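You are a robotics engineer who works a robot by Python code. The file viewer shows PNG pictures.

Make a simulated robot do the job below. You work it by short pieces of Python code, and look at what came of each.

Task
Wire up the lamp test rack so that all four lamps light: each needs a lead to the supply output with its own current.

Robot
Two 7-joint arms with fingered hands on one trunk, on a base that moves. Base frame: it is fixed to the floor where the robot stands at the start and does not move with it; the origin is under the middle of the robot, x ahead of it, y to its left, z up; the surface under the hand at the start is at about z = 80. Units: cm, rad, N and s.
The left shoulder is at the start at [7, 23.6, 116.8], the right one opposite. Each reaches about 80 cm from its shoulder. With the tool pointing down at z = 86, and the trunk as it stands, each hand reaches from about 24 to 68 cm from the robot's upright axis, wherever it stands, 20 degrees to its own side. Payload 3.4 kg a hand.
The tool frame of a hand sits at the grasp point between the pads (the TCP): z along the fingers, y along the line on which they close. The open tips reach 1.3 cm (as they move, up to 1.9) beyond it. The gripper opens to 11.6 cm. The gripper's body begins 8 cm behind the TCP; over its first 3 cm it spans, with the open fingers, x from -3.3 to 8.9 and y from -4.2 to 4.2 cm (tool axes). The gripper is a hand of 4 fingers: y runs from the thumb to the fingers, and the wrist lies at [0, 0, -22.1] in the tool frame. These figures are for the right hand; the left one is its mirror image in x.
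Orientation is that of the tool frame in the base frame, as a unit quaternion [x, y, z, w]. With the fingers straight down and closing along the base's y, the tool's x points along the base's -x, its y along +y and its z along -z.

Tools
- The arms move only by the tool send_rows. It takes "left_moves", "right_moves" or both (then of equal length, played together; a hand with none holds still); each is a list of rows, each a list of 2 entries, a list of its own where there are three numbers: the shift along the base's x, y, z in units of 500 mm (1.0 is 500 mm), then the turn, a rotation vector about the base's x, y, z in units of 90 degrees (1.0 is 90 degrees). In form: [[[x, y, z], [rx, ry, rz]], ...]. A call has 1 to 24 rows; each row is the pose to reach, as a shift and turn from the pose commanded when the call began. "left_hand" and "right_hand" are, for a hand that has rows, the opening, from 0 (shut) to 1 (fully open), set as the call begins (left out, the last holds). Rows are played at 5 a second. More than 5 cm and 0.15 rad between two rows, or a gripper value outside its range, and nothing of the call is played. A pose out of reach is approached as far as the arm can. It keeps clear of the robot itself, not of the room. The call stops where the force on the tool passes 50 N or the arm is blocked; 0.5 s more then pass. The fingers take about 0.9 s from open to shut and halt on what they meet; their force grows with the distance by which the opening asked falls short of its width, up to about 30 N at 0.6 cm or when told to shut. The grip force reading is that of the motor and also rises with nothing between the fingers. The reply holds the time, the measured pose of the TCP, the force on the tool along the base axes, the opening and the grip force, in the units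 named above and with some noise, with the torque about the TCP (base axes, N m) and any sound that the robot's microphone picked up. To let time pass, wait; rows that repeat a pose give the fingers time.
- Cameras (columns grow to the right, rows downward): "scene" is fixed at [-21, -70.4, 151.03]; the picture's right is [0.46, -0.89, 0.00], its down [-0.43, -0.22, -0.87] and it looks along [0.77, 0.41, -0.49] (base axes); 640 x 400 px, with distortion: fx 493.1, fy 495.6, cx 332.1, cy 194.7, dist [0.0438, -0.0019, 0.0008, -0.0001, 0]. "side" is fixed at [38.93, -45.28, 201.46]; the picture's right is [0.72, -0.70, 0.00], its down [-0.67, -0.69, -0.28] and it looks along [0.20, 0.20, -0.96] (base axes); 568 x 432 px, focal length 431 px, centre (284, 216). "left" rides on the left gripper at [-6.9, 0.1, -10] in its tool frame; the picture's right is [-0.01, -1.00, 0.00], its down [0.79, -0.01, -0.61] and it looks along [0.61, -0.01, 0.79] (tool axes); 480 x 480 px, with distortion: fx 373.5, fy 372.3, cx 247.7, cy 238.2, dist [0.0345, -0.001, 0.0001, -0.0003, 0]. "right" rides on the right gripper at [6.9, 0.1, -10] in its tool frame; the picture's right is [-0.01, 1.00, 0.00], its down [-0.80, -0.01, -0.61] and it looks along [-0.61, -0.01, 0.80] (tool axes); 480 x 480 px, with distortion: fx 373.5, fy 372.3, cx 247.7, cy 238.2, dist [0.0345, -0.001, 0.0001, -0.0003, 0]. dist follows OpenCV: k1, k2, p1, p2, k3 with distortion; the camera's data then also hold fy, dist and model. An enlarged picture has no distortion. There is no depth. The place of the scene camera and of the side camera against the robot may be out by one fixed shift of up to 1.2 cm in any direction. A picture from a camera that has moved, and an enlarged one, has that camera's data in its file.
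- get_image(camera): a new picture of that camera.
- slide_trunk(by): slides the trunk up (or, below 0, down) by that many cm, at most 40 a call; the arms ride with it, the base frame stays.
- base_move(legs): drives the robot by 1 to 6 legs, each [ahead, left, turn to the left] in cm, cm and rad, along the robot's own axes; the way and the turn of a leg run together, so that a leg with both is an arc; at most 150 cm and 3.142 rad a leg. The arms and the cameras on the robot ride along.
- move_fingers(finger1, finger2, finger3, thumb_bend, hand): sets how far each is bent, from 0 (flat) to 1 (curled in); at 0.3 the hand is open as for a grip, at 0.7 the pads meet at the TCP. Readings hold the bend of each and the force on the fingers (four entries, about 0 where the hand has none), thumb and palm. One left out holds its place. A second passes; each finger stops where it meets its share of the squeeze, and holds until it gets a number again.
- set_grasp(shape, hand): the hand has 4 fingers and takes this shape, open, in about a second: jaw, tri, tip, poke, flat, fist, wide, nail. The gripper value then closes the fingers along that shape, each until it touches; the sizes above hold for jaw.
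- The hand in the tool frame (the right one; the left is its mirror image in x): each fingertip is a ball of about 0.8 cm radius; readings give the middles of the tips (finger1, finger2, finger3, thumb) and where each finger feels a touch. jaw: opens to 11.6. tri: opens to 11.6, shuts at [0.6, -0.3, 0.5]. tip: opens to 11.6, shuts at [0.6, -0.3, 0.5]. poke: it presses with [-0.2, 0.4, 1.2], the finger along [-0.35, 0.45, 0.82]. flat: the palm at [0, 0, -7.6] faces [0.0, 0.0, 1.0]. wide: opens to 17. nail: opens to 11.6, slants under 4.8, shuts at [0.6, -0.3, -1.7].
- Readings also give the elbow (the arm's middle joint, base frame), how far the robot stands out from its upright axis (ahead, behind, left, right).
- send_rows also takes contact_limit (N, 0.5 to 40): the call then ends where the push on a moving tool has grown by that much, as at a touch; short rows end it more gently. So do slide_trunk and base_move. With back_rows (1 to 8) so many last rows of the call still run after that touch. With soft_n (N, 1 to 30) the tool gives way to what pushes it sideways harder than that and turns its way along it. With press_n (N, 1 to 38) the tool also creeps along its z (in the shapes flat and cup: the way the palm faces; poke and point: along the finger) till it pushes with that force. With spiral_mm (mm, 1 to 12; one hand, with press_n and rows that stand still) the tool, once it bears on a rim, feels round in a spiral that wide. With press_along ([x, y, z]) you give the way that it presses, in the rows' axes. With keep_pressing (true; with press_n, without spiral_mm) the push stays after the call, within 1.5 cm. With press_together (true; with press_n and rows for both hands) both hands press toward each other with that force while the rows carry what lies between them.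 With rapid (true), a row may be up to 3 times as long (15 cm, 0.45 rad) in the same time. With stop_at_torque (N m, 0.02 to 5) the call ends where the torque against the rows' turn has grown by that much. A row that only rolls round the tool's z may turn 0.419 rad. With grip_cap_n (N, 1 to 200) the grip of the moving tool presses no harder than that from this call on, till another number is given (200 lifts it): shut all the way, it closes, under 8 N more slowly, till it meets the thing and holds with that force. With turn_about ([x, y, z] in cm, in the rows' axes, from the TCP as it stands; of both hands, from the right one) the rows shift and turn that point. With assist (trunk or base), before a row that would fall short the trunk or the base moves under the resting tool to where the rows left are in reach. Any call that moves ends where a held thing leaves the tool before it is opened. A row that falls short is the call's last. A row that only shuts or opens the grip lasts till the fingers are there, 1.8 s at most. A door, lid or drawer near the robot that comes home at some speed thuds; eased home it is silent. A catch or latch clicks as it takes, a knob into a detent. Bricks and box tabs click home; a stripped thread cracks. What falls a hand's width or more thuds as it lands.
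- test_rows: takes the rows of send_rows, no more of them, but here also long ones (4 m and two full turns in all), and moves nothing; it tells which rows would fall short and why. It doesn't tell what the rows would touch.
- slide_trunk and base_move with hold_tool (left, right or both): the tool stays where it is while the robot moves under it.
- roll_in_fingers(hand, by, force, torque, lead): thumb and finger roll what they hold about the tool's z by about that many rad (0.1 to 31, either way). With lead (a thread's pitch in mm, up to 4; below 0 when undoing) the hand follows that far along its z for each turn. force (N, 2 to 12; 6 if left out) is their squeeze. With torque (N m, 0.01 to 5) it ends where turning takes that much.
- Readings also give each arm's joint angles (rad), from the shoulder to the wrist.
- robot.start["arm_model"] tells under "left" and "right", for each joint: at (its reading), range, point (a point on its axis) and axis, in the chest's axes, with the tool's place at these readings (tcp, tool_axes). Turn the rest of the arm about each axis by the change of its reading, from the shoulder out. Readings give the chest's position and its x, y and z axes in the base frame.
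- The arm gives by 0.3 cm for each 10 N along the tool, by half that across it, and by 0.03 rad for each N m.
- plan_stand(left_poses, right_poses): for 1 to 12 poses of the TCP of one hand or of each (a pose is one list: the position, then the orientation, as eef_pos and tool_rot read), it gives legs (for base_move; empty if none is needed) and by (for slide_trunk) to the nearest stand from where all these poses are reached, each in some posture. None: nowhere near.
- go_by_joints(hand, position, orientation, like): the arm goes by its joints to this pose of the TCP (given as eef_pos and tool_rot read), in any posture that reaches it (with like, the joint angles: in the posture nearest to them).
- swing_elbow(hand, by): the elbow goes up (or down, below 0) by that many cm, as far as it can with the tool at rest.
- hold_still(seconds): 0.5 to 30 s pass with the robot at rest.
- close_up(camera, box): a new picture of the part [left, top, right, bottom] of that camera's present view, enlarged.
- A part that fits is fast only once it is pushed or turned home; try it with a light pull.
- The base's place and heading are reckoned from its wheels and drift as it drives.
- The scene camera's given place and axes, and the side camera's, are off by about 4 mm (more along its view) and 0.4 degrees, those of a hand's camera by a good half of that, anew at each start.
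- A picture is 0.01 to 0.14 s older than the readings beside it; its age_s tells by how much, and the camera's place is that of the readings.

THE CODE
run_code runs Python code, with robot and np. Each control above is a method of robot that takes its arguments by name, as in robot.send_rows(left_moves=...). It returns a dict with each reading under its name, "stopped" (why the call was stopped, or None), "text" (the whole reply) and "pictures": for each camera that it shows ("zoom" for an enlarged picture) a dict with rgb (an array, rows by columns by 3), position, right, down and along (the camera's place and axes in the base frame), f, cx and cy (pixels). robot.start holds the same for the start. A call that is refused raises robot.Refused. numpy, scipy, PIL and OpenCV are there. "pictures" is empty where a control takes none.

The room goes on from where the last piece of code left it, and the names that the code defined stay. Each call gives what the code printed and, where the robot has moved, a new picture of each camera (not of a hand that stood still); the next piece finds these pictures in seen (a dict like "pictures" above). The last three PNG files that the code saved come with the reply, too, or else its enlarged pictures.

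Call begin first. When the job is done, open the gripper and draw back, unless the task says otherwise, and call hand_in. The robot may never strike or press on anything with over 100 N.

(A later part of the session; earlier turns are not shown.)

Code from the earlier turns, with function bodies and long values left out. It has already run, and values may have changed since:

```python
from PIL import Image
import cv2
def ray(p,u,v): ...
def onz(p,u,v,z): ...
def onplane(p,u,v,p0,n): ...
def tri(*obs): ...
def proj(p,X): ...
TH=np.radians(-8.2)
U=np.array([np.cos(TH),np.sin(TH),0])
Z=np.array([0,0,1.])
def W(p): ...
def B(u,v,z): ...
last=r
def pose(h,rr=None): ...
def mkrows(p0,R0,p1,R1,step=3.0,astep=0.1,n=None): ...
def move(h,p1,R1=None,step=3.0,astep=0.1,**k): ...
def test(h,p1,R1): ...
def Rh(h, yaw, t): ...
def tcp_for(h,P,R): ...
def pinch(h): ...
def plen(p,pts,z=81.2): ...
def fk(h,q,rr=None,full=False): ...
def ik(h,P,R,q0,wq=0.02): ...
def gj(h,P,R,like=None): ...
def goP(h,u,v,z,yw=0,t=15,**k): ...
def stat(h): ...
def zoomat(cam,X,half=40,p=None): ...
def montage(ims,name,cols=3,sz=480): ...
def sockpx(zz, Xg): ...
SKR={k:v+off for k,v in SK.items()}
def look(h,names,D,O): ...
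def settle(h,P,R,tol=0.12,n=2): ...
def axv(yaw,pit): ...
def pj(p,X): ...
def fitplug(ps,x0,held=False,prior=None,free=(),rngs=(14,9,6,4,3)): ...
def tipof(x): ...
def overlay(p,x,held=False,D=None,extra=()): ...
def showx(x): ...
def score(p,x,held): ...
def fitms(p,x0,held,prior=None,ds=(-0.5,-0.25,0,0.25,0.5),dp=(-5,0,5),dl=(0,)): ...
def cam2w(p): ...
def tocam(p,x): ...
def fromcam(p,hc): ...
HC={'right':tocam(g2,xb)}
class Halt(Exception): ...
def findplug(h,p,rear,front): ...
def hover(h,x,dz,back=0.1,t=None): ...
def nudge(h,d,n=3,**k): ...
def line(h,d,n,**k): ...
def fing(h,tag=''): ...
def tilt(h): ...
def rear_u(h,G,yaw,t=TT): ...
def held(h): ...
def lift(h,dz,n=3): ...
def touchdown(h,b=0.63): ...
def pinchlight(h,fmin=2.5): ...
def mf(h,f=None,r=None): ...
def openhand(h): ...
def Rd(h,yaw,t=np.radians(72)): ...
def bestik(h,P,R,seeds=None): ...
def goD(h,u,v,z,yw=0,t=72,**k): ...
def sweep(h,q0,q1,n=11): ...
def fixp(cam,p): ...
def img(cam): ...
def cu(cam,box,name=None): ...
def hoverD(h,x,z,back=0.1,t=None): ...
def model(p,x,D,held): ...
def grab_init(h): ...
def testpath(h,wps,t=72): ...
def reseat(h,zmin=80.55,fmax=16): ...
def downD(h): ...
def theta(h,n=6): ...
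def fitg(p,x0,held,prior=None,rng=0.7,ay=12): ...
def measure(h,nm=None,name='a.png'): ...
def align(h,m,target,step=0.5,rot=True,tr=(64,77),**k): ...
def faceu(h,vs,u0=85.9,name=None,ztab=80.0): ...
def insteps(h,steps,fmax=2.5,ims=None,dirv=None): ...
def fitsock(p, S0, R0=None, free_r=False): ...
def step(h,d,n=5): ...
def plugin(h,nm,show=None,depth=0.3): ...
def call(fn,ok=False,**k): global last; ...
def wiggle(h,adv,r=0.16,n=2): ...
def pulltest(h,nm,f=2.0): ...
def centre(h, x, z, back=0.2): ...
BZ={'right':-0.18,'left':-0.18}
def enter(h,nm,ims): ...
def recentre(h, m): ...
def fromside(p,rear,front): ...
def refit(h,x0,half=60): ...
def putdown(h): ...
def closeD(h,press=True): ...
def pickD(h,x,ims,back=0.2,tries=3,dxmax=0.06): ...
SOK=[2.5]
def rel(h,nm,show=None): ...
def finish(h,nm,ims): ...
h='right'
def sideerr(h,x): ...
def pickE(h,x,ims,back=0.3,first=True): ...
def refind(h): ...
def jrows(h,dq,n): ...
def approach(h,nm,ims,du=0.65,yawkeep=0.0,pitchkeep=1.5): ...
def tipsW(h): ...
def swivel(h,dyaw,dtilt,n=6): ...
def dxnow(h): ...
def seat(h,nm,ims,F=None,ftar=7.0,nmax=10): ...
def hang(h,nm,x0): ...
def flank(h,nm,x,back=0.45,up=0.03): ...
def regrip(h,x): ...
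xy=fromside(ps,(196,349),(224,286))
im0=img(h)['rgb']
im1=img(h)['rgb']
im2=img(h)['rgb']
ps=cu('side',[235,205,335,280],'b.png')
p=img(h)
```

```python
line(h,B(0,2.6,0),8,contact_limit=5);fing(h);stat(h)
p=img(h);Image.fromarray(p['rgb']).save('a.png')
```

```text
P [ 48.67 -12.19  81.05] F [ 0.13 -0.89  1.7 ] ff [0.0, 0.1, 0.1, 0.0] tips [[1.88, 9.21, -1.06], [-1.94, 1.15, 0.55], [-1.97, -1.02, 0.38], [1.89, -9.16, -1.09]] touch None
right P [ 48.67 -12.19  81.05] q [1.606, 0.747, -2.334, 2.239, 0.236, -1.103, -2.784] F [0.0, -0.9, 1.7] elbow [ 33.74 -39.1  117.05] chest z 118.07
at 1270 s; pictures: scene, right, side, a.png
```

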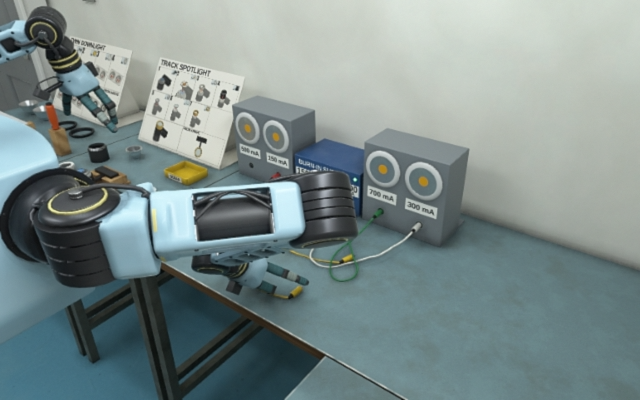

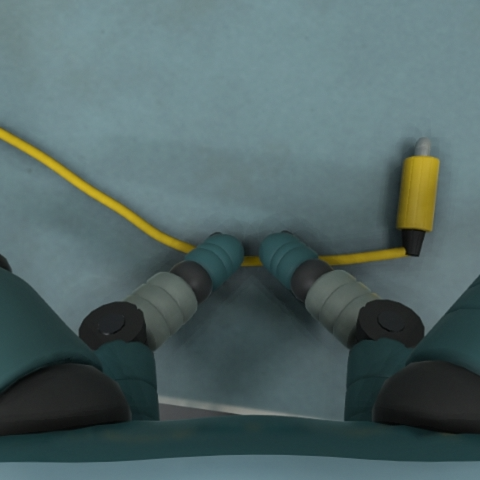

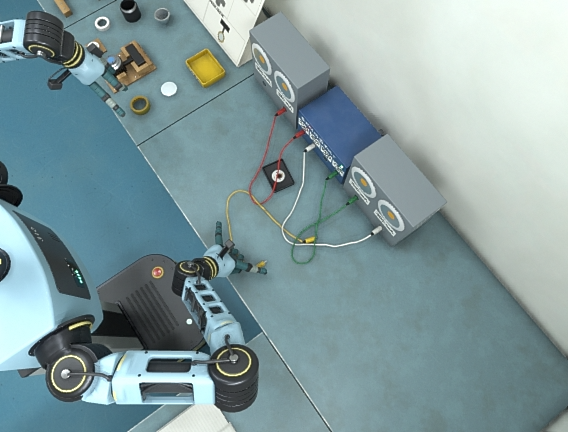

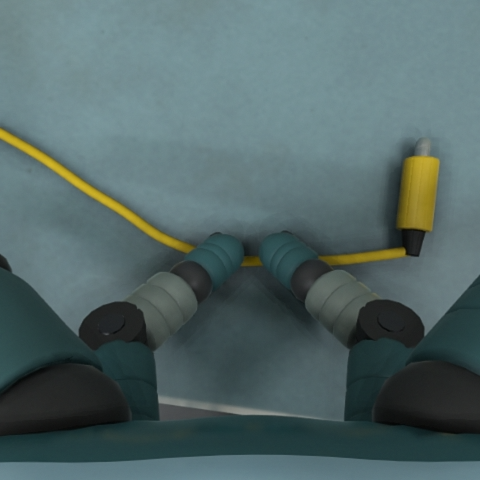

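```python
line(h,B(0.8,0,0.8),3,ok=True);line(h,Z*3,3,ok=True)
mf(h,0.61)
xy=findplug(h,p,(414,226),(421,160));print(showx(xy))
c=W(xy[:3]);goD(h,c[0]-2,c[1],86,np.degrees(xy[3]-TH),t=69,step=1.2,astep=0.07,ok=True);stat(h)
p=img(h);Image.fromarray(p['rgb']).save('a.png')
x,g=refit(h,xy);montage([p['rgb'],overlay(g,x)],'a.png',cols=2)
```

```text
C [ 51.83 -18.31  80.62] yaw -0.3 pitch 0.0
right P [ 49.75 -18.44  86.09] q [1.401, 0.972, -2.375, 2.321, -0.471, -1.431, -2.608] F [-0.4, -0.3, 1.1] elbow [ 28.62 -43.26 113.6 ] chest z 118.38
on table C [ 51.68 -18.62  80.64] yaw -0.0 pitch 1.8 score 3.44
at 1275 s; pictures: scene, right, side, a.png
```

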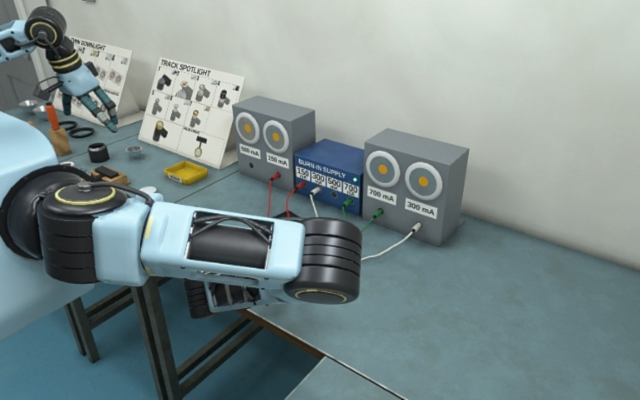

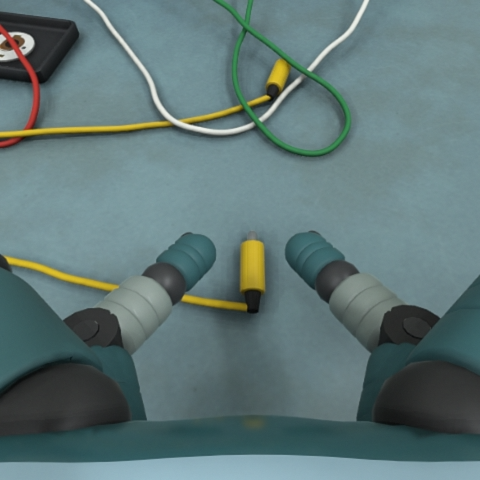

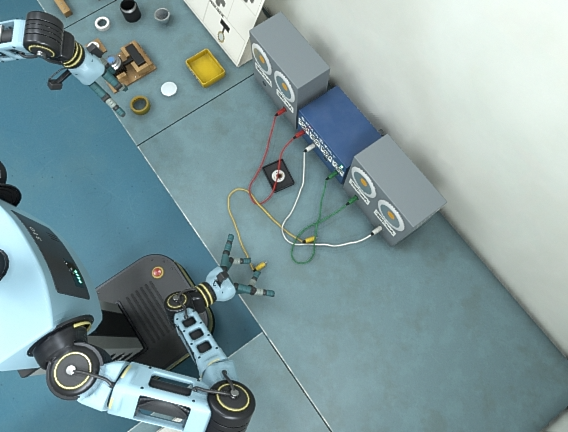

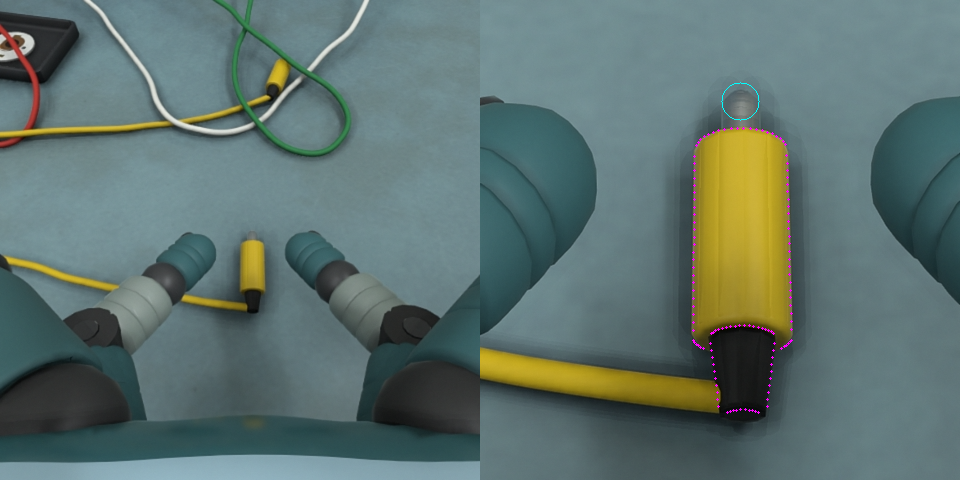

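```python
TD=np.radians(68);ims=[]
dx=pickE(h,x,ims,back=0.2)
ims[-1]=refind(h)
montage(ims,'a.png',cols=2)
```

```text
on table C [ 51.72 -18.71  80.62] yaw -0.1 pitch 0.9 score 3.28
on table C [ 51.62 -18.6   80.69] yaw -0.1 pitch 1.4 score 3.14
on table C [ 51.52 -18.6   80.64] yaw -0.1 pitch 1.1 score 2.93
side error -0.01 along 0.16 incam [ 0.06  0.51 14.63]
down P [ 51.34 -18.71  80.78] F [ 0.22 -0.02  0.61] ff [0.0, 0.6, 0.0, 0.1] tips [[1.88, 9.21, -1.06], [-1.88, 1.8, 0.49], [-1.97, -1.79, 0.47], [1.89, -9.16, -1.09]] touch [None, [-2.4, 2.0, 1.28], None, None]
on table C [ 51.62 -18.65  80.62] yaw -0.1 pitch 0.3 score 3.09
side error 0.06 along 0.28 incam [ 0.03  0.37 14.33]
closed P [ 51.35 -18.67  80.83] F [-0.73 -0.35  2.44] ff [0.0, 3.8, 7.1, 0.0] tips [[1.88, 9.21, -1.06], [-1.96, 0.85, 0.41], [-1.87, -1.61, 0.67], [1.89, -9.16, -1.09]] touch [None, [-1.95, 0.31, 0.5], [-2.14, -1.43, 1.2], None]
contact below tips by 0.05 (4 deg) z 0.61 ff [2.6, 2.6]
init C [ 51.63 -18.27  81.59] yaw -0.3 pitch -0.5 2.34 (array([-0.25,  0.39, 14.35]), array([ 0.  , -0.86,  0.52])) C-tips [ 0.07  0.01 -0.25]
right P [ 51.5  -18.63  81.85] q [1.257, 0.932, -2.276, 2.161, -0.501, -1.349, -2.574] F [1.4, 0.1, -0.3] elbow [ 29.27 -42.5  110.89] chest z 118.36
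C [ 51.73 -18.31  81.42] yaw -1.8 pitch 0.1 score 3.23 incam (array([-0.21,  0.39, 14.54]), array([ 0.03, -0.86,  0.5 ])) yaw in hand -1.9
at 1290 s; pictures: scene, right, side, a.png
```

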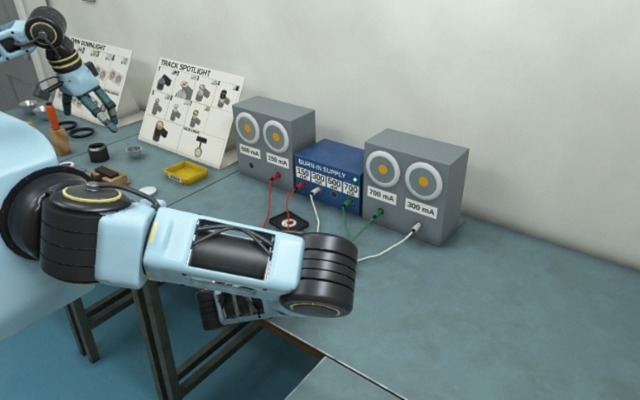

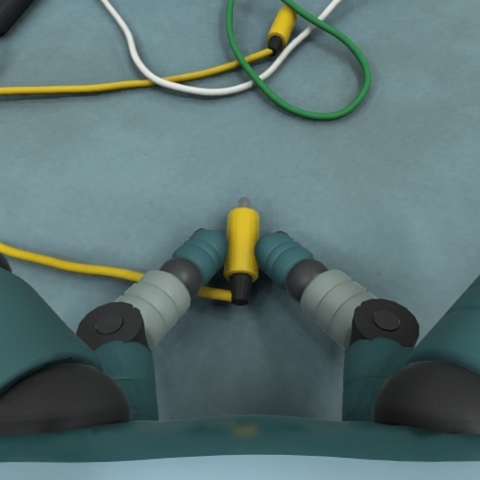

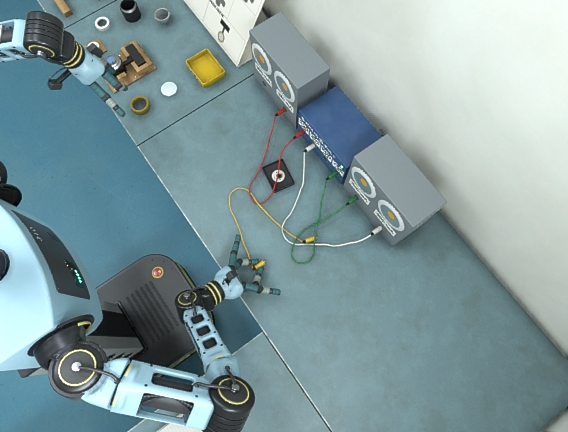

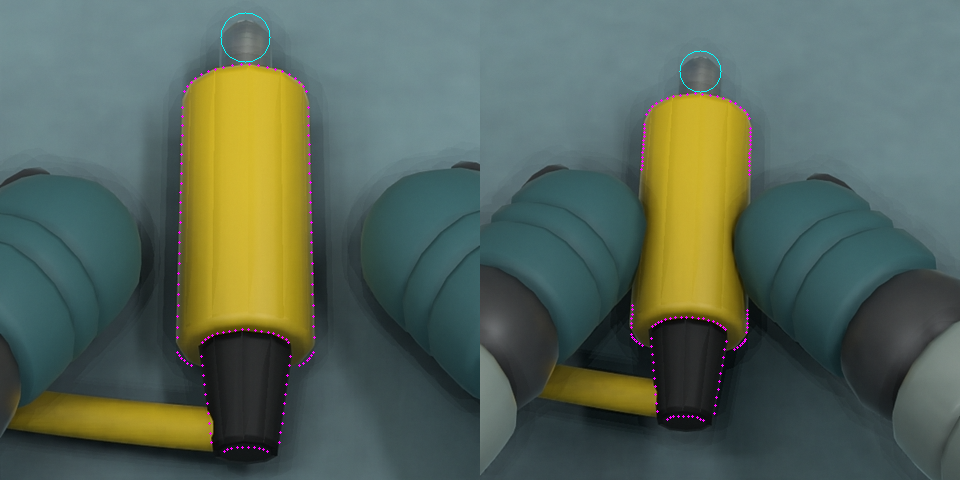

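```python
lift(h,1.8,4);fing(h);theta(h,3)
goD(h,47.5,-15,83.6,0,t=69,step=0.6,astep=0.04,ok=True);fing(h);stat(h)
if held(h):
    rr=call('base_move',legs=[[0,13,0]],ok=True);print('chest',W(last['chest position']));fing(h);theta(h,3)
cu('side',[160,130,360,280],'b.png')
```

```text
P [ 51.29 -18.79  83.6 ] F [ 0.5  -0.64 -0.5 ] ff [0.1, 2.6, 2.6, 0.0] tips [[1.88, 9.21, -1.06], [-1.91, 0.92, 0.45], [-1.87, -1.61, 0.67], [1.89, -9.16, -1.09]] touch [None, [-2.0, 0.35, 0.54], [-1.96, -0.82, 0.66], None]
contact below tips by 0.06 (5 deg) z 0.63 ff [2.6, 2.5]
 P [ 47.51 -14.77  83.47] F [-0.4   0.65  0.2 ] ff [0.0, 2.5, 2.6, 0.1] tips [[1.88, 9.21, -1.06], [-1.91, 0.92, 0.45], [-1.87, -1.61, 0.67], [1.89, -9.16, -1.09]] touch [None, [-1.96, 0.29, 0.51], [-1.95, -0.93, 0.7], None]
right P [ 47.51 -14.77  83.47] q [1.185, 0.848, -2.251, 2.272, -0.508, -1.555, -2.639] F [-0.3, 0.7, 0.2] elbow [ 29.81 -40.97 109.11] chest z 118.36
chest [  5.53  15.07 118.29]
 P [47.56 -1.64 83.55] F [ 0.1 -1.4  0.4] ff [0.0, 2.5, 2.6, 0.1] tips [[1.88, 9.21, -1.06], [-1.91, 0.92, 0.45], [-1.87, -1.61, 0.67], [1.89, -9.16, -1.09]] touch [None, [-1.98, 0.25, 0.5], [-1.86, -0.96, 0.65], None]
contact below tips by 0.03 (3 deg) z 0.56 ff [2.6, 2.7]
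at 1299 s; pictures: scene, right, left, side, b.png
```

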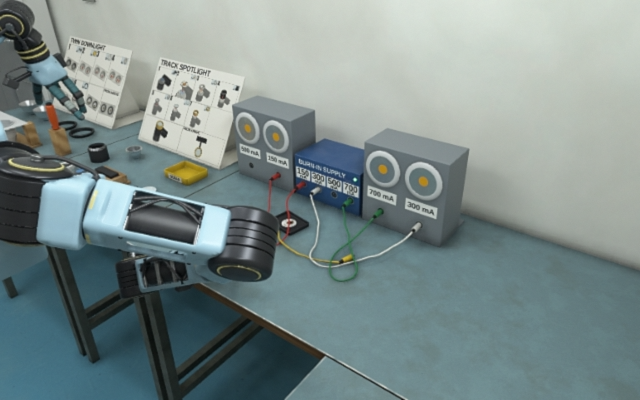

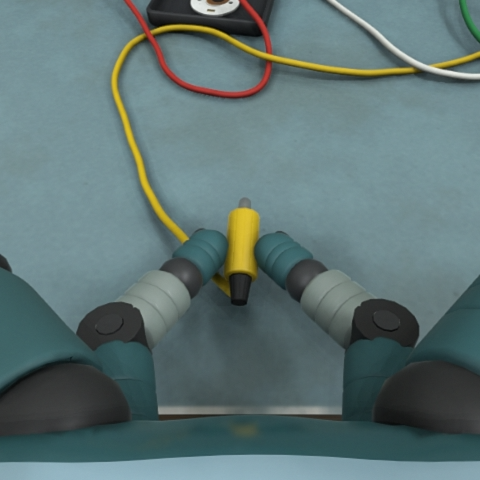

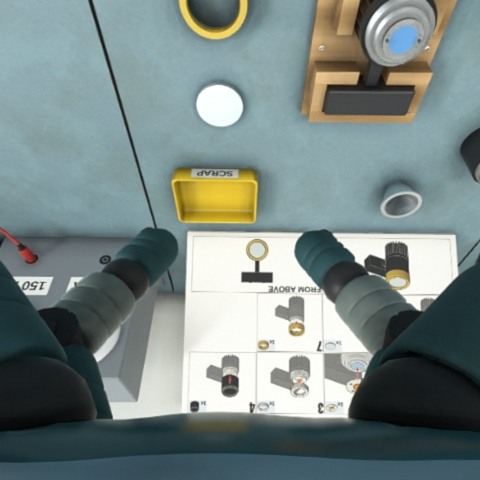

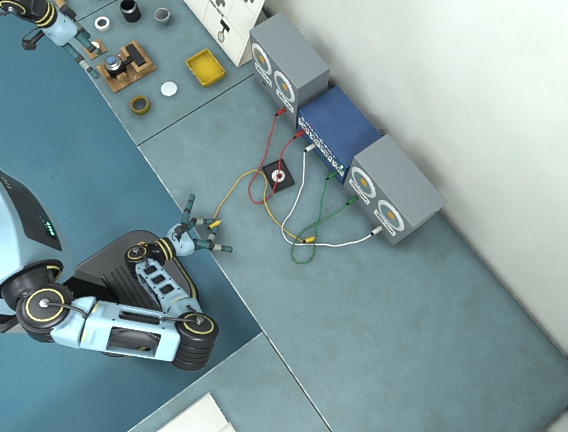

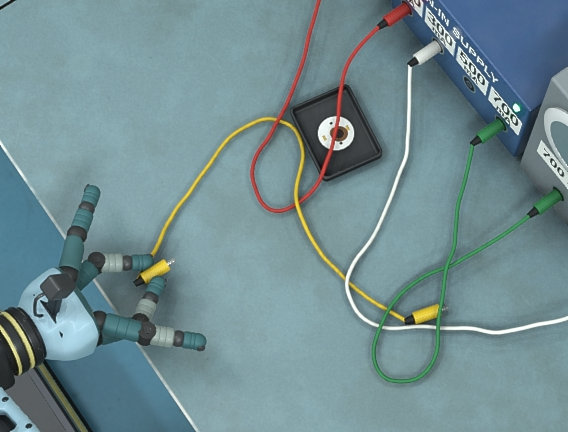

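```python
line(h,Z*1.0,3,ok=True)
rr=call('base_move',legs=[[-6,6,0]],ok=True);print('chest',W(last['chest position']));fing(h)
if held(h):
    rr=call('base_move',legs=[[1,9,0]],ok=True);print('chest',W(last['chest position']));fing(h);theta(h,3)
cu('side',[140,110,360,280],'b.png')
```

```text
chest [ -0.32  21.04 118.35]
 P [41.7   4.5  84.49] F [ 0.11 -0.08 -0.4 ] ff [0.0, 2.6, 2.5, 0.0] tips [[1.88, 9.21, -1.06], [-1.91, 0.92, 0.45], [-1.87, -1.61, 0.67], [1.89, -9.16, -1.09]] touch [None, [-2.04, 0.29, 0.52], [-1.94, -0.87, 0.72], None]
chest [  0.81  30.27 118.35]
 P [42.64 13.55 84.51] F [ 0.72  0.61 -0.8 ] ff [0.0, 2.6, 2.6, 0.1] tips [[1.88, 9.21, -1.06], [-1.91, 0.92, 0.45], [-1.87, -1.61, 0.67], [1.89, -9.16, -1.09]] touch [None, [-1.94, 0.33, 0.57], [-1.9, -0.83, 0.73], None]
contact below tips by 0.07 (7 deg) z 0.62 ff [2.5, 2.6]
at 1305 s; pictures: scene, right, left, side, b.png
```

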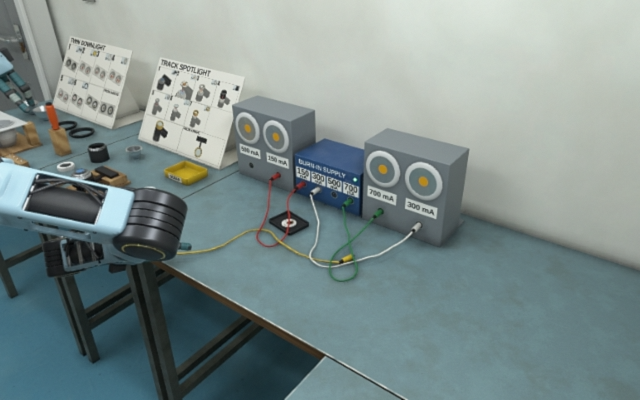

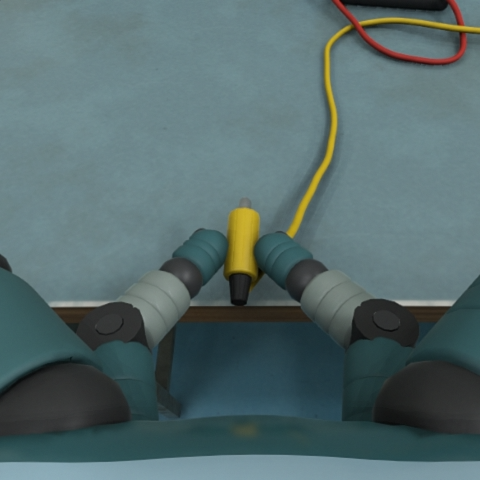

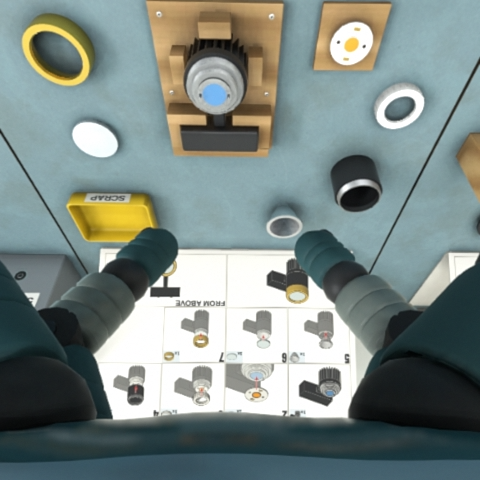

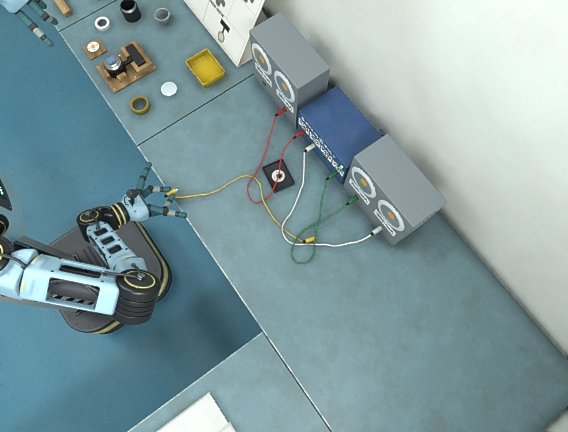

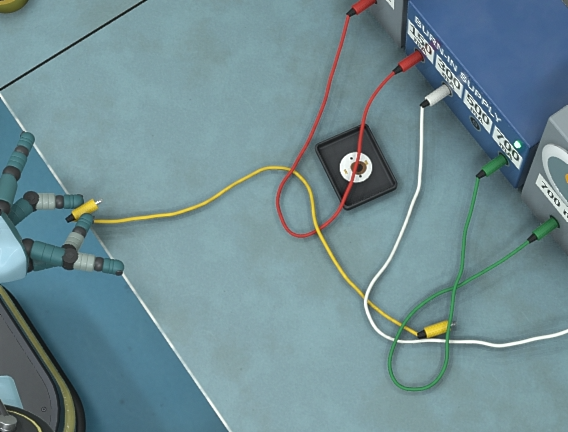

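```python
goD(h,44,20,84.6,3,t=69,step=0.6,astep=0.04,ok=True);fing(h)
goD(h,49,27.5,84.8,5,t=69,step=0.6,astep=0.04,ok=True);fing(h);stat(h)
if held(h):
    goD(h,59,27.8,84.8,3,t=69,step=0.6,astep=0.04,ok=True);fing(h);stat(h)
cu('side',[140,90,360,280],'b.png')
```

```text
P [44.16 19.94 84.54] F [ 0.51 -0.03  0.3 ] ff [0.1, 2.6, 2.5, 0.1] tips [[1.88, 9.21, -1.06], [-1.91, 0.92, 0.45], [-1.87, -1.61, 0.67], [1.89, -9.16, -1.09]] touch [None, [-2.01, 0.32, 0.55], [-1.92, -0.94, 0.72], None]
 P [48.94 27.55 84.82] F [ 0.42  0.57 -0.6 ] ff [0.0, 2.6, 2.6, 0.1] tips [[1.88, 9.21, -1.06], [-1.91, 0.92, 0.45], [-1.87, -1.61, 0.67], [1.89, -9.16, -1.09]] touch [None, [-2.08, 0.26, 0.51], [-1.9, -0.9, 0.73], None]
right P [48.94 27.55 84.82] q [1.157, 0.412, -2.0, 1.962, -0.244, -1.518, -2.779] F [0.5, 0.5, -0.6] elbow [ 30.78  -2.3  107.21] chest z 118.4
 P [59.08 27.62 84.87] F [-0.    0.71 -0.3 ] ff [0.0, 2.5, 2.5, 0.0] tips [[1.88, 9.21, -1.06], [-1.91, 0.92, 0.45], [-1.87, -1.61, 0.67], [1.89, -9.16, -1.09]] touch [None, [-1.98, 0.27, 0.43], [-1.82, -0.9, 0.71], None]
right P [59.08 27.62 84.87] q [1.208, 0.339, -1.913, 1.635, -0.138, -1.265, -2.8] F [0.1, 0.7, -0.3] elbow [ 31.92  -0.36 108.13] chest z 118.35
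at 1315 s; pictures: scene, right, side, b.png
```

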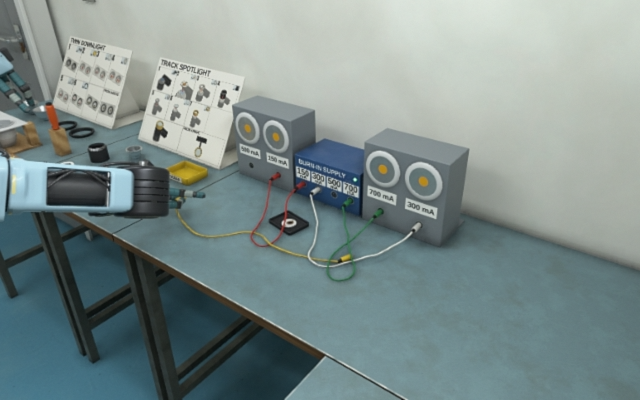

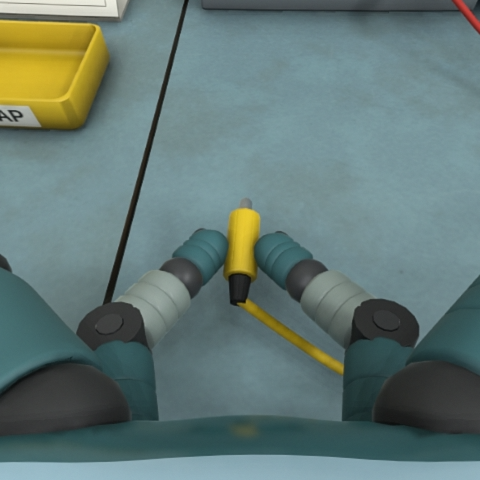

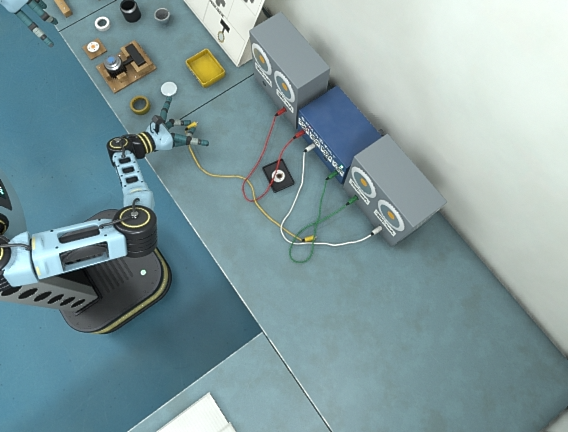

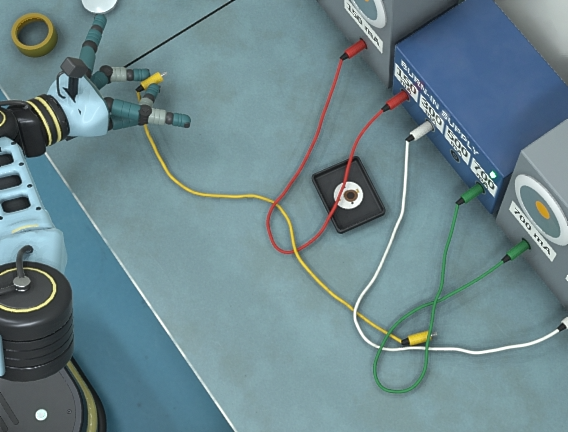

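```python
psd=img('side');psc=img('scene')
for z in (0,15,30): print('base front',z,W(onz(psd,172,275,z)),W(onz(psd,160,300,z)),W(onz(psd,150,245,z)))
print('far leg foot',W(onz(psc,92,361,0)),W(onz(psc,100,359,0)),'second',W(onz(psc,12,296,0)))
for q in [(135,300),(150,300),(160,399),(177,399)]: print(q,W(onplane(psc,*q,B(45,0,0),U)))
for du in (9,12):
    q,e=ik(h,tcp_for(h,B(84.4-du,26.9,84.6),Rd(h,TH,np.radians(70))),Rd(h,TH,np.radians(70)),np.array(last['right_joint angles']));print(du,np.round(q,2),e)
testpath(h,[(70,26.9,84.6,0),(75.4,26.9,84.6,0)],t=70)
```

```text
base front 0 [20.46 16.35  0.  ] [9.9  9.74 0.  ] [19.51 34.78  0.  ]
base front 15 [22.29 12.21 15.  ] [12.51  6.09 15.  ] [21.41 29.27 15.  ]
base front 30 [24.11  8.07 30.  ] [15.12  2.45 30.  ] [23.31 23.76 30.  ]
far leg foot [47.55 84.77  0.  ] [49.87 83.16  0.  ] second [ 48.28 149.51   0.  ]
(135, 300) [45.   36.51 56.54]
(150, 300) [45.   28.64 60.49]
(160, 399) [45.   35.65 16.21]
(177, 399) [45.   25.7  23.35]
9 [ 1.25 -0.1  -2.07  0.59  0.12 -0.66 -2.74] 0.0018753663042030994
12 [ 1.32  0.02 -2.1   0.91  0.1  -0.83 -2.68] 0.0008643300245521828
every row is in reach
right fingertips at the last pose, as now bent (base frame): [[76.9, 7.0, 88.7], [78.2, 15.2, 84.5], [78.8, 17.6, 84.5], [79.5, 25.2, 88.6]]
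at 1315 s; pictures: scene, side
```

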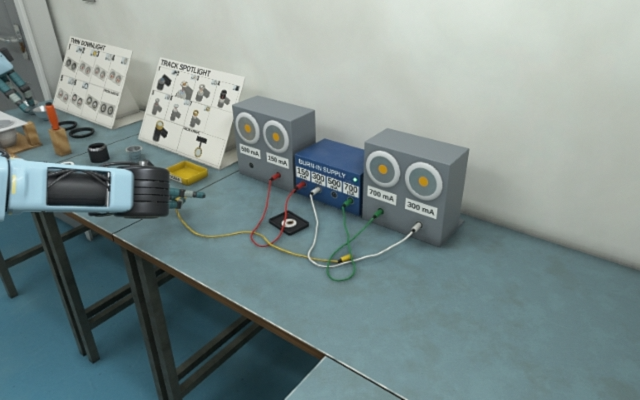

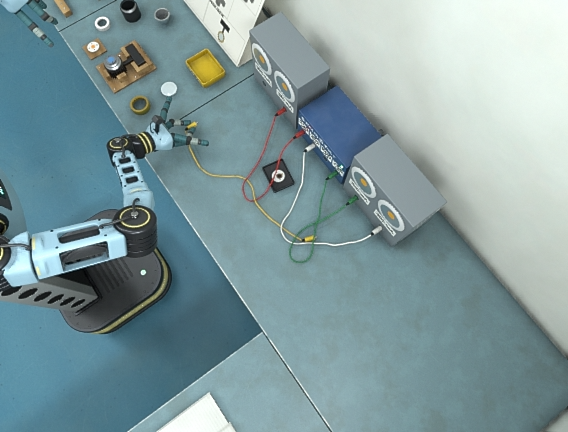

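```python
rr=call('base_move',legs=[[15,0,0]],ok=True);print('chest',W(last['chest position']));fing(h);theta(h,3)
nm='L500'
if held(h):
    goD(h,80.5,26.7,84.7,1,t=70,step=0.5,astep=0.04,ok=True);stat(h);fing(h)
    refind(h)
    m=measure(h,nm)
cu('side',[190,70,370,280],'b.png')
```

```text
chest [ 16.17  30.13 118.45]
 P [74.25 27.84 84.92] F [-0.31  0.76 -1.2 ] ff [0.0, 2.6, 2.5, 0.0] tips [[1.88, 9.21, -1.06], [-1.91, 0.92, 0.45], [-1.87, -1.61, 0.67], [1.89, -9.16, -1.09]] touch [None, [-2.02, 0.32, 0.52], [-1.9, -0.87, 0.61], None]
contact below tips by 0.07 (7 deg) z 0.59 ff [2.4, 2.5]
right P [80.45 26.61 84.72] q [1.216, 0.272, -1.883, 1.384, -0.108, -1.108, -2.798] F [0.2, 1.4, 0.7] elbow [ 48.11   1.47 108.3 ] chest z 118.36
 P [80.45 26.61 84.72] F [-0.    1.41  0.7 ] ff [0.1, 2.5, 2.5, 0.0] tips [[1.88, 9.21, -1.06], [-1.91, 0.92, 0.45], [-1.87, -1.61, 0.67], [1.89, -9.16, -1.09]] touch [None, [-2.03, 0.29, 0.46], [-1.9, -0.9, 0.62], None]
C [80.89 26.81 84.19] yaw -3.1 pitch 3.6 score 3.72 incam (array([-0.22,  0.42, 14.69]), array([ 0.07, -0.87,  0.49])) yaw in hand -4.0
C [80.89 26.81 84.19] yaw -3.1 pitch 3.5 tip [83.17 26.68 84.33] score 3.73 incam [-0.22  0.42 14.68] [ 0.07 -0.87  0.49]
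socket seen [86.   27.18 84.1 ] dia 1.7
socket - tip [ 2.83  0.5  -0.24]
at 1322 s; pictures: scene, right, left, side, a.png, b.png
```

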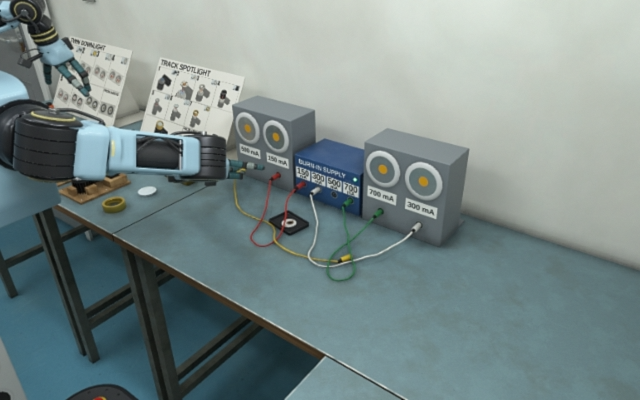

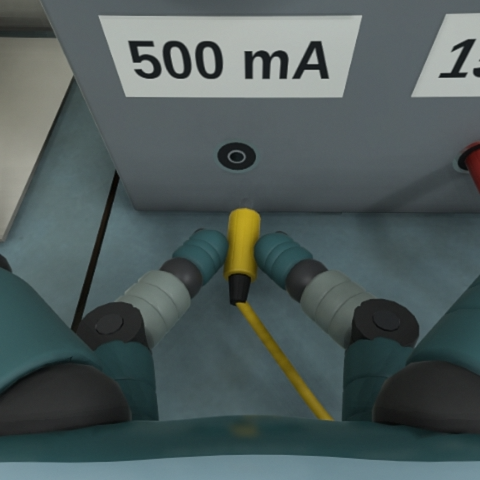

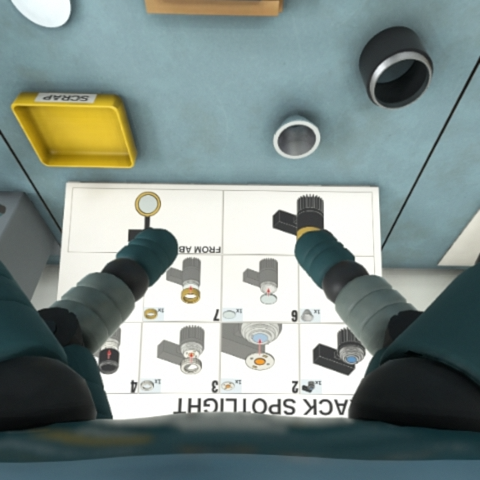

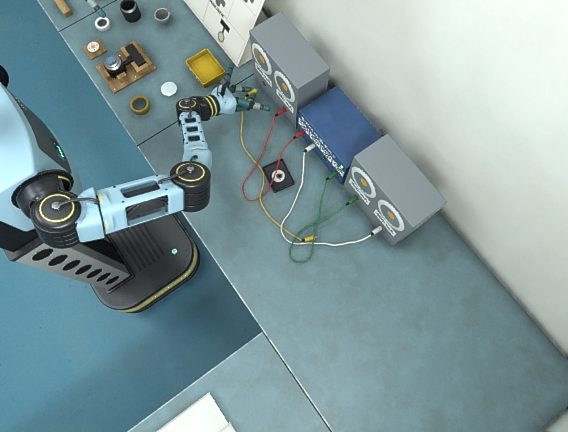

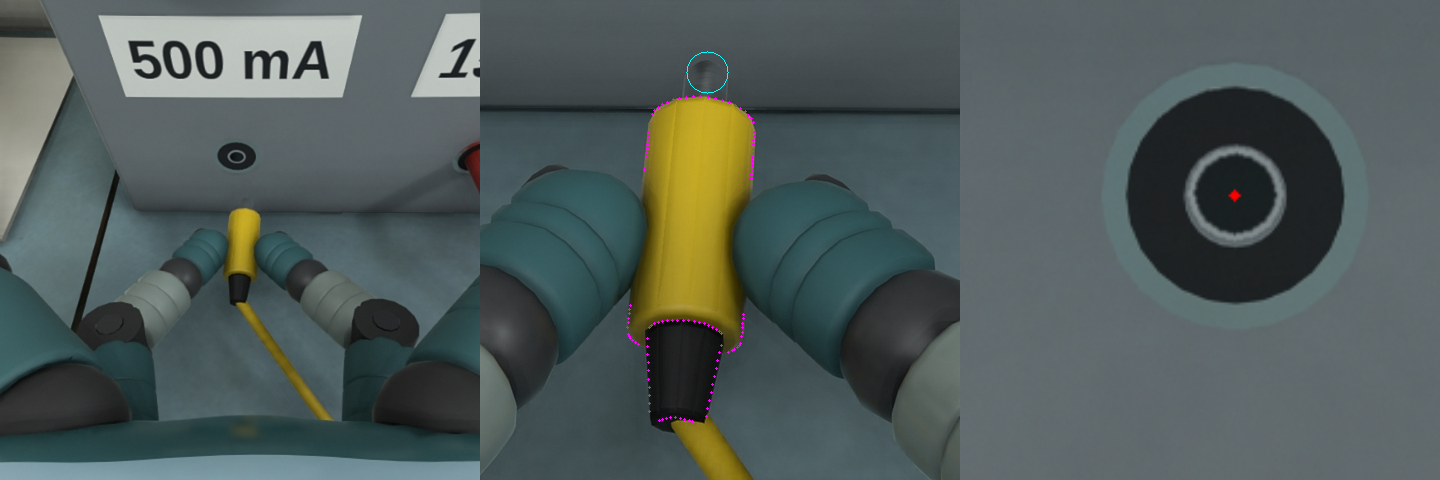

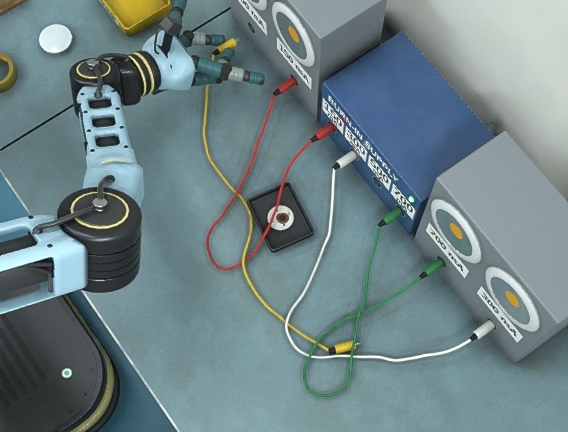

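```python
SKR[nm]=m['S'].copy();SOK[0]=3.1
m=rel(h,nm);SKR[nm]=m['S'].copy()
ims=[]
m=approach(h,nm,ims,yawkeep=-1.0);stat(h)
def enter(h,nm,ims,fmax=1.5):
    for i in range(8):
        m=rel(h,nm) if i else None
        e=m['d']-[0,0,BZ[h]] if m and m['d'][0]>0.4 else np.zeros(3)
        if m and m['d'][0]<0.05: break
        F=step(h,[0.15,0.7*e[1],0.7*e[2]])
        if F[0]<-fmax: break
    return rel(h,nm,ims),F
m,F=enter(h,nm,ims,1.2)
montage(ims,'a.png',cols=2)
```

```text
rel [ 2.74  0.49 -0.15] S [85.91 27.18 84.18] e 0.21 yaw -3.1 pitch 3.5 score 3.9 incam [-0.22  0.42 14.68]
rel [ 2.74  0.49 -0.15] S [85.91 27.18 84.18] e 0.21 yaw -3.1 pitch 3.6 score 3.9 incam [-0.22  0.42 14.69]
rel [ 1.28  0.03 -0.25] S [86.05 27.13 84.3 ] e 0.21 yaw -0.9 pitch 1.5 score 3.6 incam [-0.21  0.42 14.71]
  step [ 0.63  0.03 -0.07] F [-0.24  0.39 -0.23] ff [2.5, 2.5] dx 0.04 []
rel [ 0.6  -0.09 -0.19] S [85.88 27.03 84.24] e 0.23 yaw -0.9 pitch 1.6 score 3.6 incam [-0.22  0.42 14.72]
  step [-0.05 -0.09 -0.01] F [-0.49 -0.01 -0.14] ff [2.5, 2.3] dx 0.05 []
rel [ 0.67  0.05 -0.12] S [85.9  27.24 84.27] e 0.21 yaw -0.9 pitch 1.2 score 3.5 incam [-0.22  0.43 14.69]
  step [0.02 0.04 0.05] F [-0.17 -0.06 -0.35] ff [2.6, 2.3] dx 0.04 []
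rel [ 0.63  0.01 -0.23] S [85.93 27.23 84.19] e 0.22 yaw -0.9 pitch 1.5 score 3.5 incam [-0.22  0.43 14.72]
rel [ 0.63  0.01 -0.23] S [85.93 27.23 84.19] e 0.22 yaw -0.9 pitch 1.5 score 3.5 incam [-0.22  0.43 14.72]
P [82.57 27.05 84.8 ] tilt 67.6
fingertips [[83.0, 17.8, 88.9], [82.6, 26.1, 84.8], [82.7, 28.7, 84.8], [82.0, 36.2, 88.9]]
right P [82.57 27.05 84.8 ] q [1.283, 0.237, -1.932, 1.297, -0.014, -0.99, -2.801] F [0.4, -0.2, -0.2] elbow [ 48.82   2.47 109.6 ] chest z 118.47
  step [0.15 0.   0.  ] F [0.16 0.06 0.12] ff [2.5, 2.3] dx 0.06 []
rel [ 0.54  0.01 -0.25] S [85.92 27.24 84.22] e 0.20 yaw -0.9 pitch 1.4 score 3.6 incam [-0.21  0.42 14.71]
  step [ 0.15  0.01 -0.05] F [ 0.03  0.05 -0.14] ff [2.4, 2.5] dx 0.04 []
rel [ 0.35 -0.03 -0.22] S [85.89 27.14 84.23] e 0.19 yaw -0.9 pitch 1.4 score 3.5 incam [-0.22  0.42 14.7 ]
  step [0.15 0.   0.  ] F [-0.01  0.03 -0.29] ff [2.5, 2.3] dx 0.04 []
rel [ 0.26 -0.03 -0.18] S [85.88 27.17 84.18] e 0.23 yaw -0.9 pitch 1.3 score 3.5 incam [-0.21  0.43 14.68]
  step [0.15 0.   0.  ] F [-1.08  0.15  0.12] ff [2.6, 2.6] dx -0.01 []
rel [ 0.17  0.01 -0.22] S [85.86 27.21 84.24] e 0.22 yaw -2.3 pitch 0.7 score 3.6 incam [-0.21  0.46 14.63]
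  step [0.15 0.   0.  ] F [-2.06 -0.43  0.37] ff [2.9, 2.7] dx 0.09 []
rel [ 0.08  0.01 -0.2 ] S [85.82 27.14 84.15] e 0.21 yaw -2.9 pitch 0.1 score 3.6 incam [-0.22  0.48 14.67]
at 1332 s; pictures: scene, right, side, a.png
```

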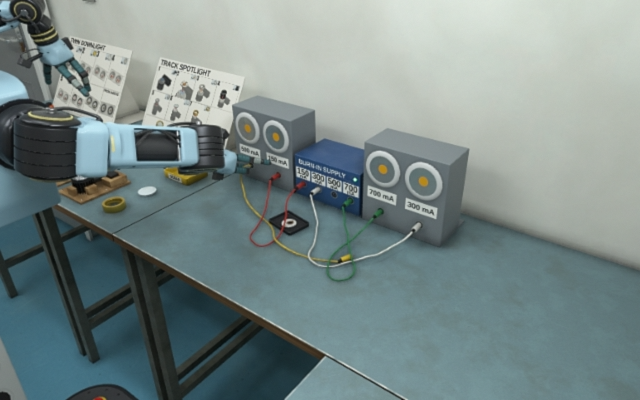

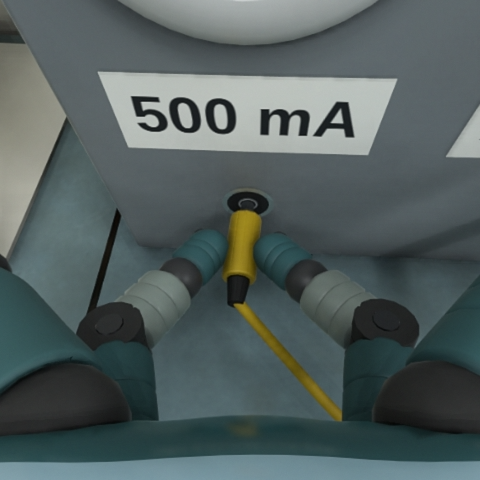

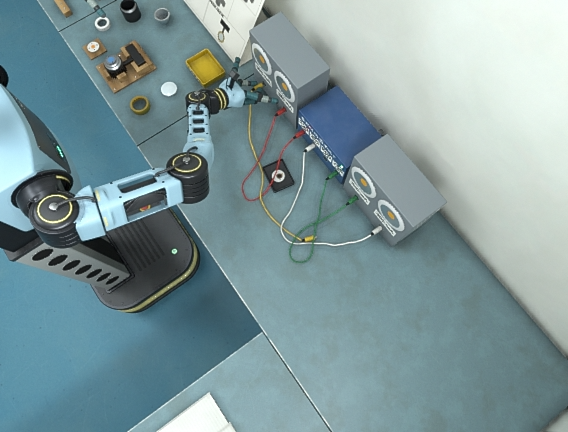

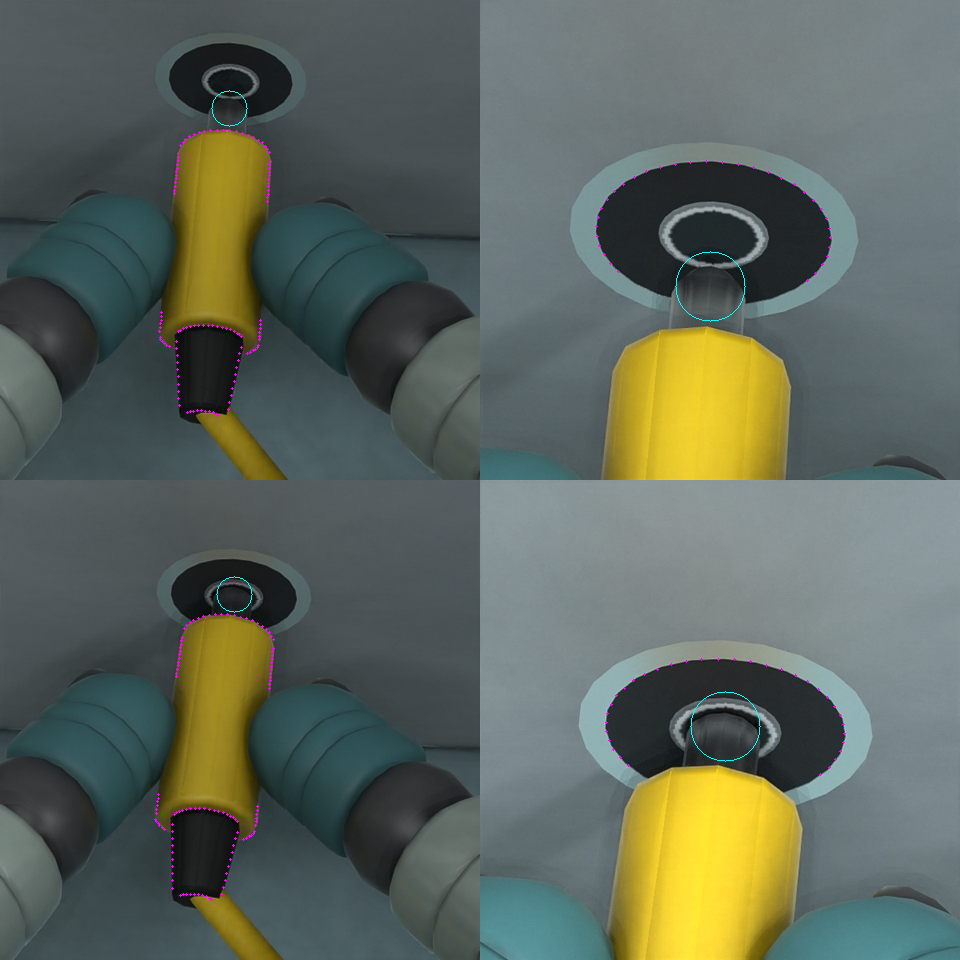

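```python
F=step(h,[0.03,-0.12,-0.1])
mf(h,0.74);fing(h);theta(h,3);m=rel(h,nm)
ims=[]
F=step(h,recentre(h,m)*[1,1,0])
for i in range(5):
    F=wiggle(h,float(np.clip((6+F[0])/20,0.02,0.16)),r=0.12,n=1);m=rel(h,nm)
    if m['d'][0]<-0.27 or not dxnow(h)<0.17 or HC[h][0][1]>0.85: break
    c=recentre(h,m);c[2]=min(c[2],0.05)
    if np.linalg.norm(c)>0.08: F=step(h,c)
m=rel(h,nm,ims);tipsW(h)
montage(ims,'a.png',cols=2)
```

```text
step [ 0.03 -0.12 -0.1 ] F [-2.79  0.37  0.26] ff [2.6, 2.9] dx 0.01 []
 P [83.23 26.97 84.78] F [-1.57  0.55  0.15] ff [0.0, 6.1, 7.2, 0.0] tips [[1.88, 9.21, -1.06], [-1.94, 0.74, 0.28], [-1.86, -1.55, 0.71], [1.89, -9.16, -1.09]] touch [None, [-1.97, 0.23, 0.41], [-1.87, -0.97, 0.64], None]
contact below tips by 0.05 (5 deg) z 0.53 ff [6.2, 7.3]
rel [ 0.08  0.02 -0.22] S [85.91 27.17 84.22] e 0.25 yaw -1.0 pitch 1.2 score 3.5 incam [-0.24  0.53 14.58]
  step [ 0.   -0.07 -0.  ] F [-1.88  1.03  0.06] ff [6.2, 7.3] dx 0.06 []
  wiggle 0.16 F [-2.51  1.08  0.2 ] ff [6.4, 7.5] dx 0.03
rel [-0.01  0.02 -0.22] S [85.85 27.09 84.16] e 0.24 yaw -1.0 pitch 1.8 score 3.6 incam [-0.24  0.55 14.57]
  wiggle 0.16 F [-3.95  1.5   0.22] ff [6.5, 8.1] dx 0.07
rel [-0.1   0.02 -0.22] S [85.83 27.28 84.37] e 0.23 yaw -0.7 pitch 2.1 score 3.6 incam [-0.26  0.57 14.58]
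  wiggle 0.10 F [-5.01  1.43  0.03] ff [6.8, 8.3] dx 0.00
rel [-0.15  0.02 -0.22] S [85.71 27.1  84.32] e 0.23 yaw -0.4 pitch 0.6 score 3.6 incam [-0.26  0.61 14.54]
  wiggle 0.05 F [-4.11  1.58  0.14] ff [6.5, 8.2] dx 0.07
rel [-0.17  0.02 -0.24] S [85.72 27.1  84.31] e 0.23 yaw -0.1 pitch 1.1 score 3.6 incam [-0.27  0.61 14.52]
  wiggle 0.09 F [-5.47  0.78  0.27] ff [7.0, 8.2] dx 0.05
rel [-0.2   0.02 -0.24] S [86.05 27.27 84.29] e 0.20 yaw -1.6 pitch 1.3 score 3.6 incam [-0.27  0.64 14.5 ]
  step [ 0.   -0.1  -0.03] F [-5.66  2.17  0.57] ff [6.6, 8.7] dx 0.05 []
rel [-0.24  0.02 -0.21] S [85.9  27.12 84.21] e 0.23 yaw -0.5 pitch 1.6 score 3.6 incam [-0.28  0.64 14.55]
fingertips [[84.1, 17.6, 88.8], [83.4, 26.1, 84.8], [83.7, 28.4, 84.8], [83.0, 35.9, 89.0]]
at 1350 s; pictures: scene, right, side, a.png
```

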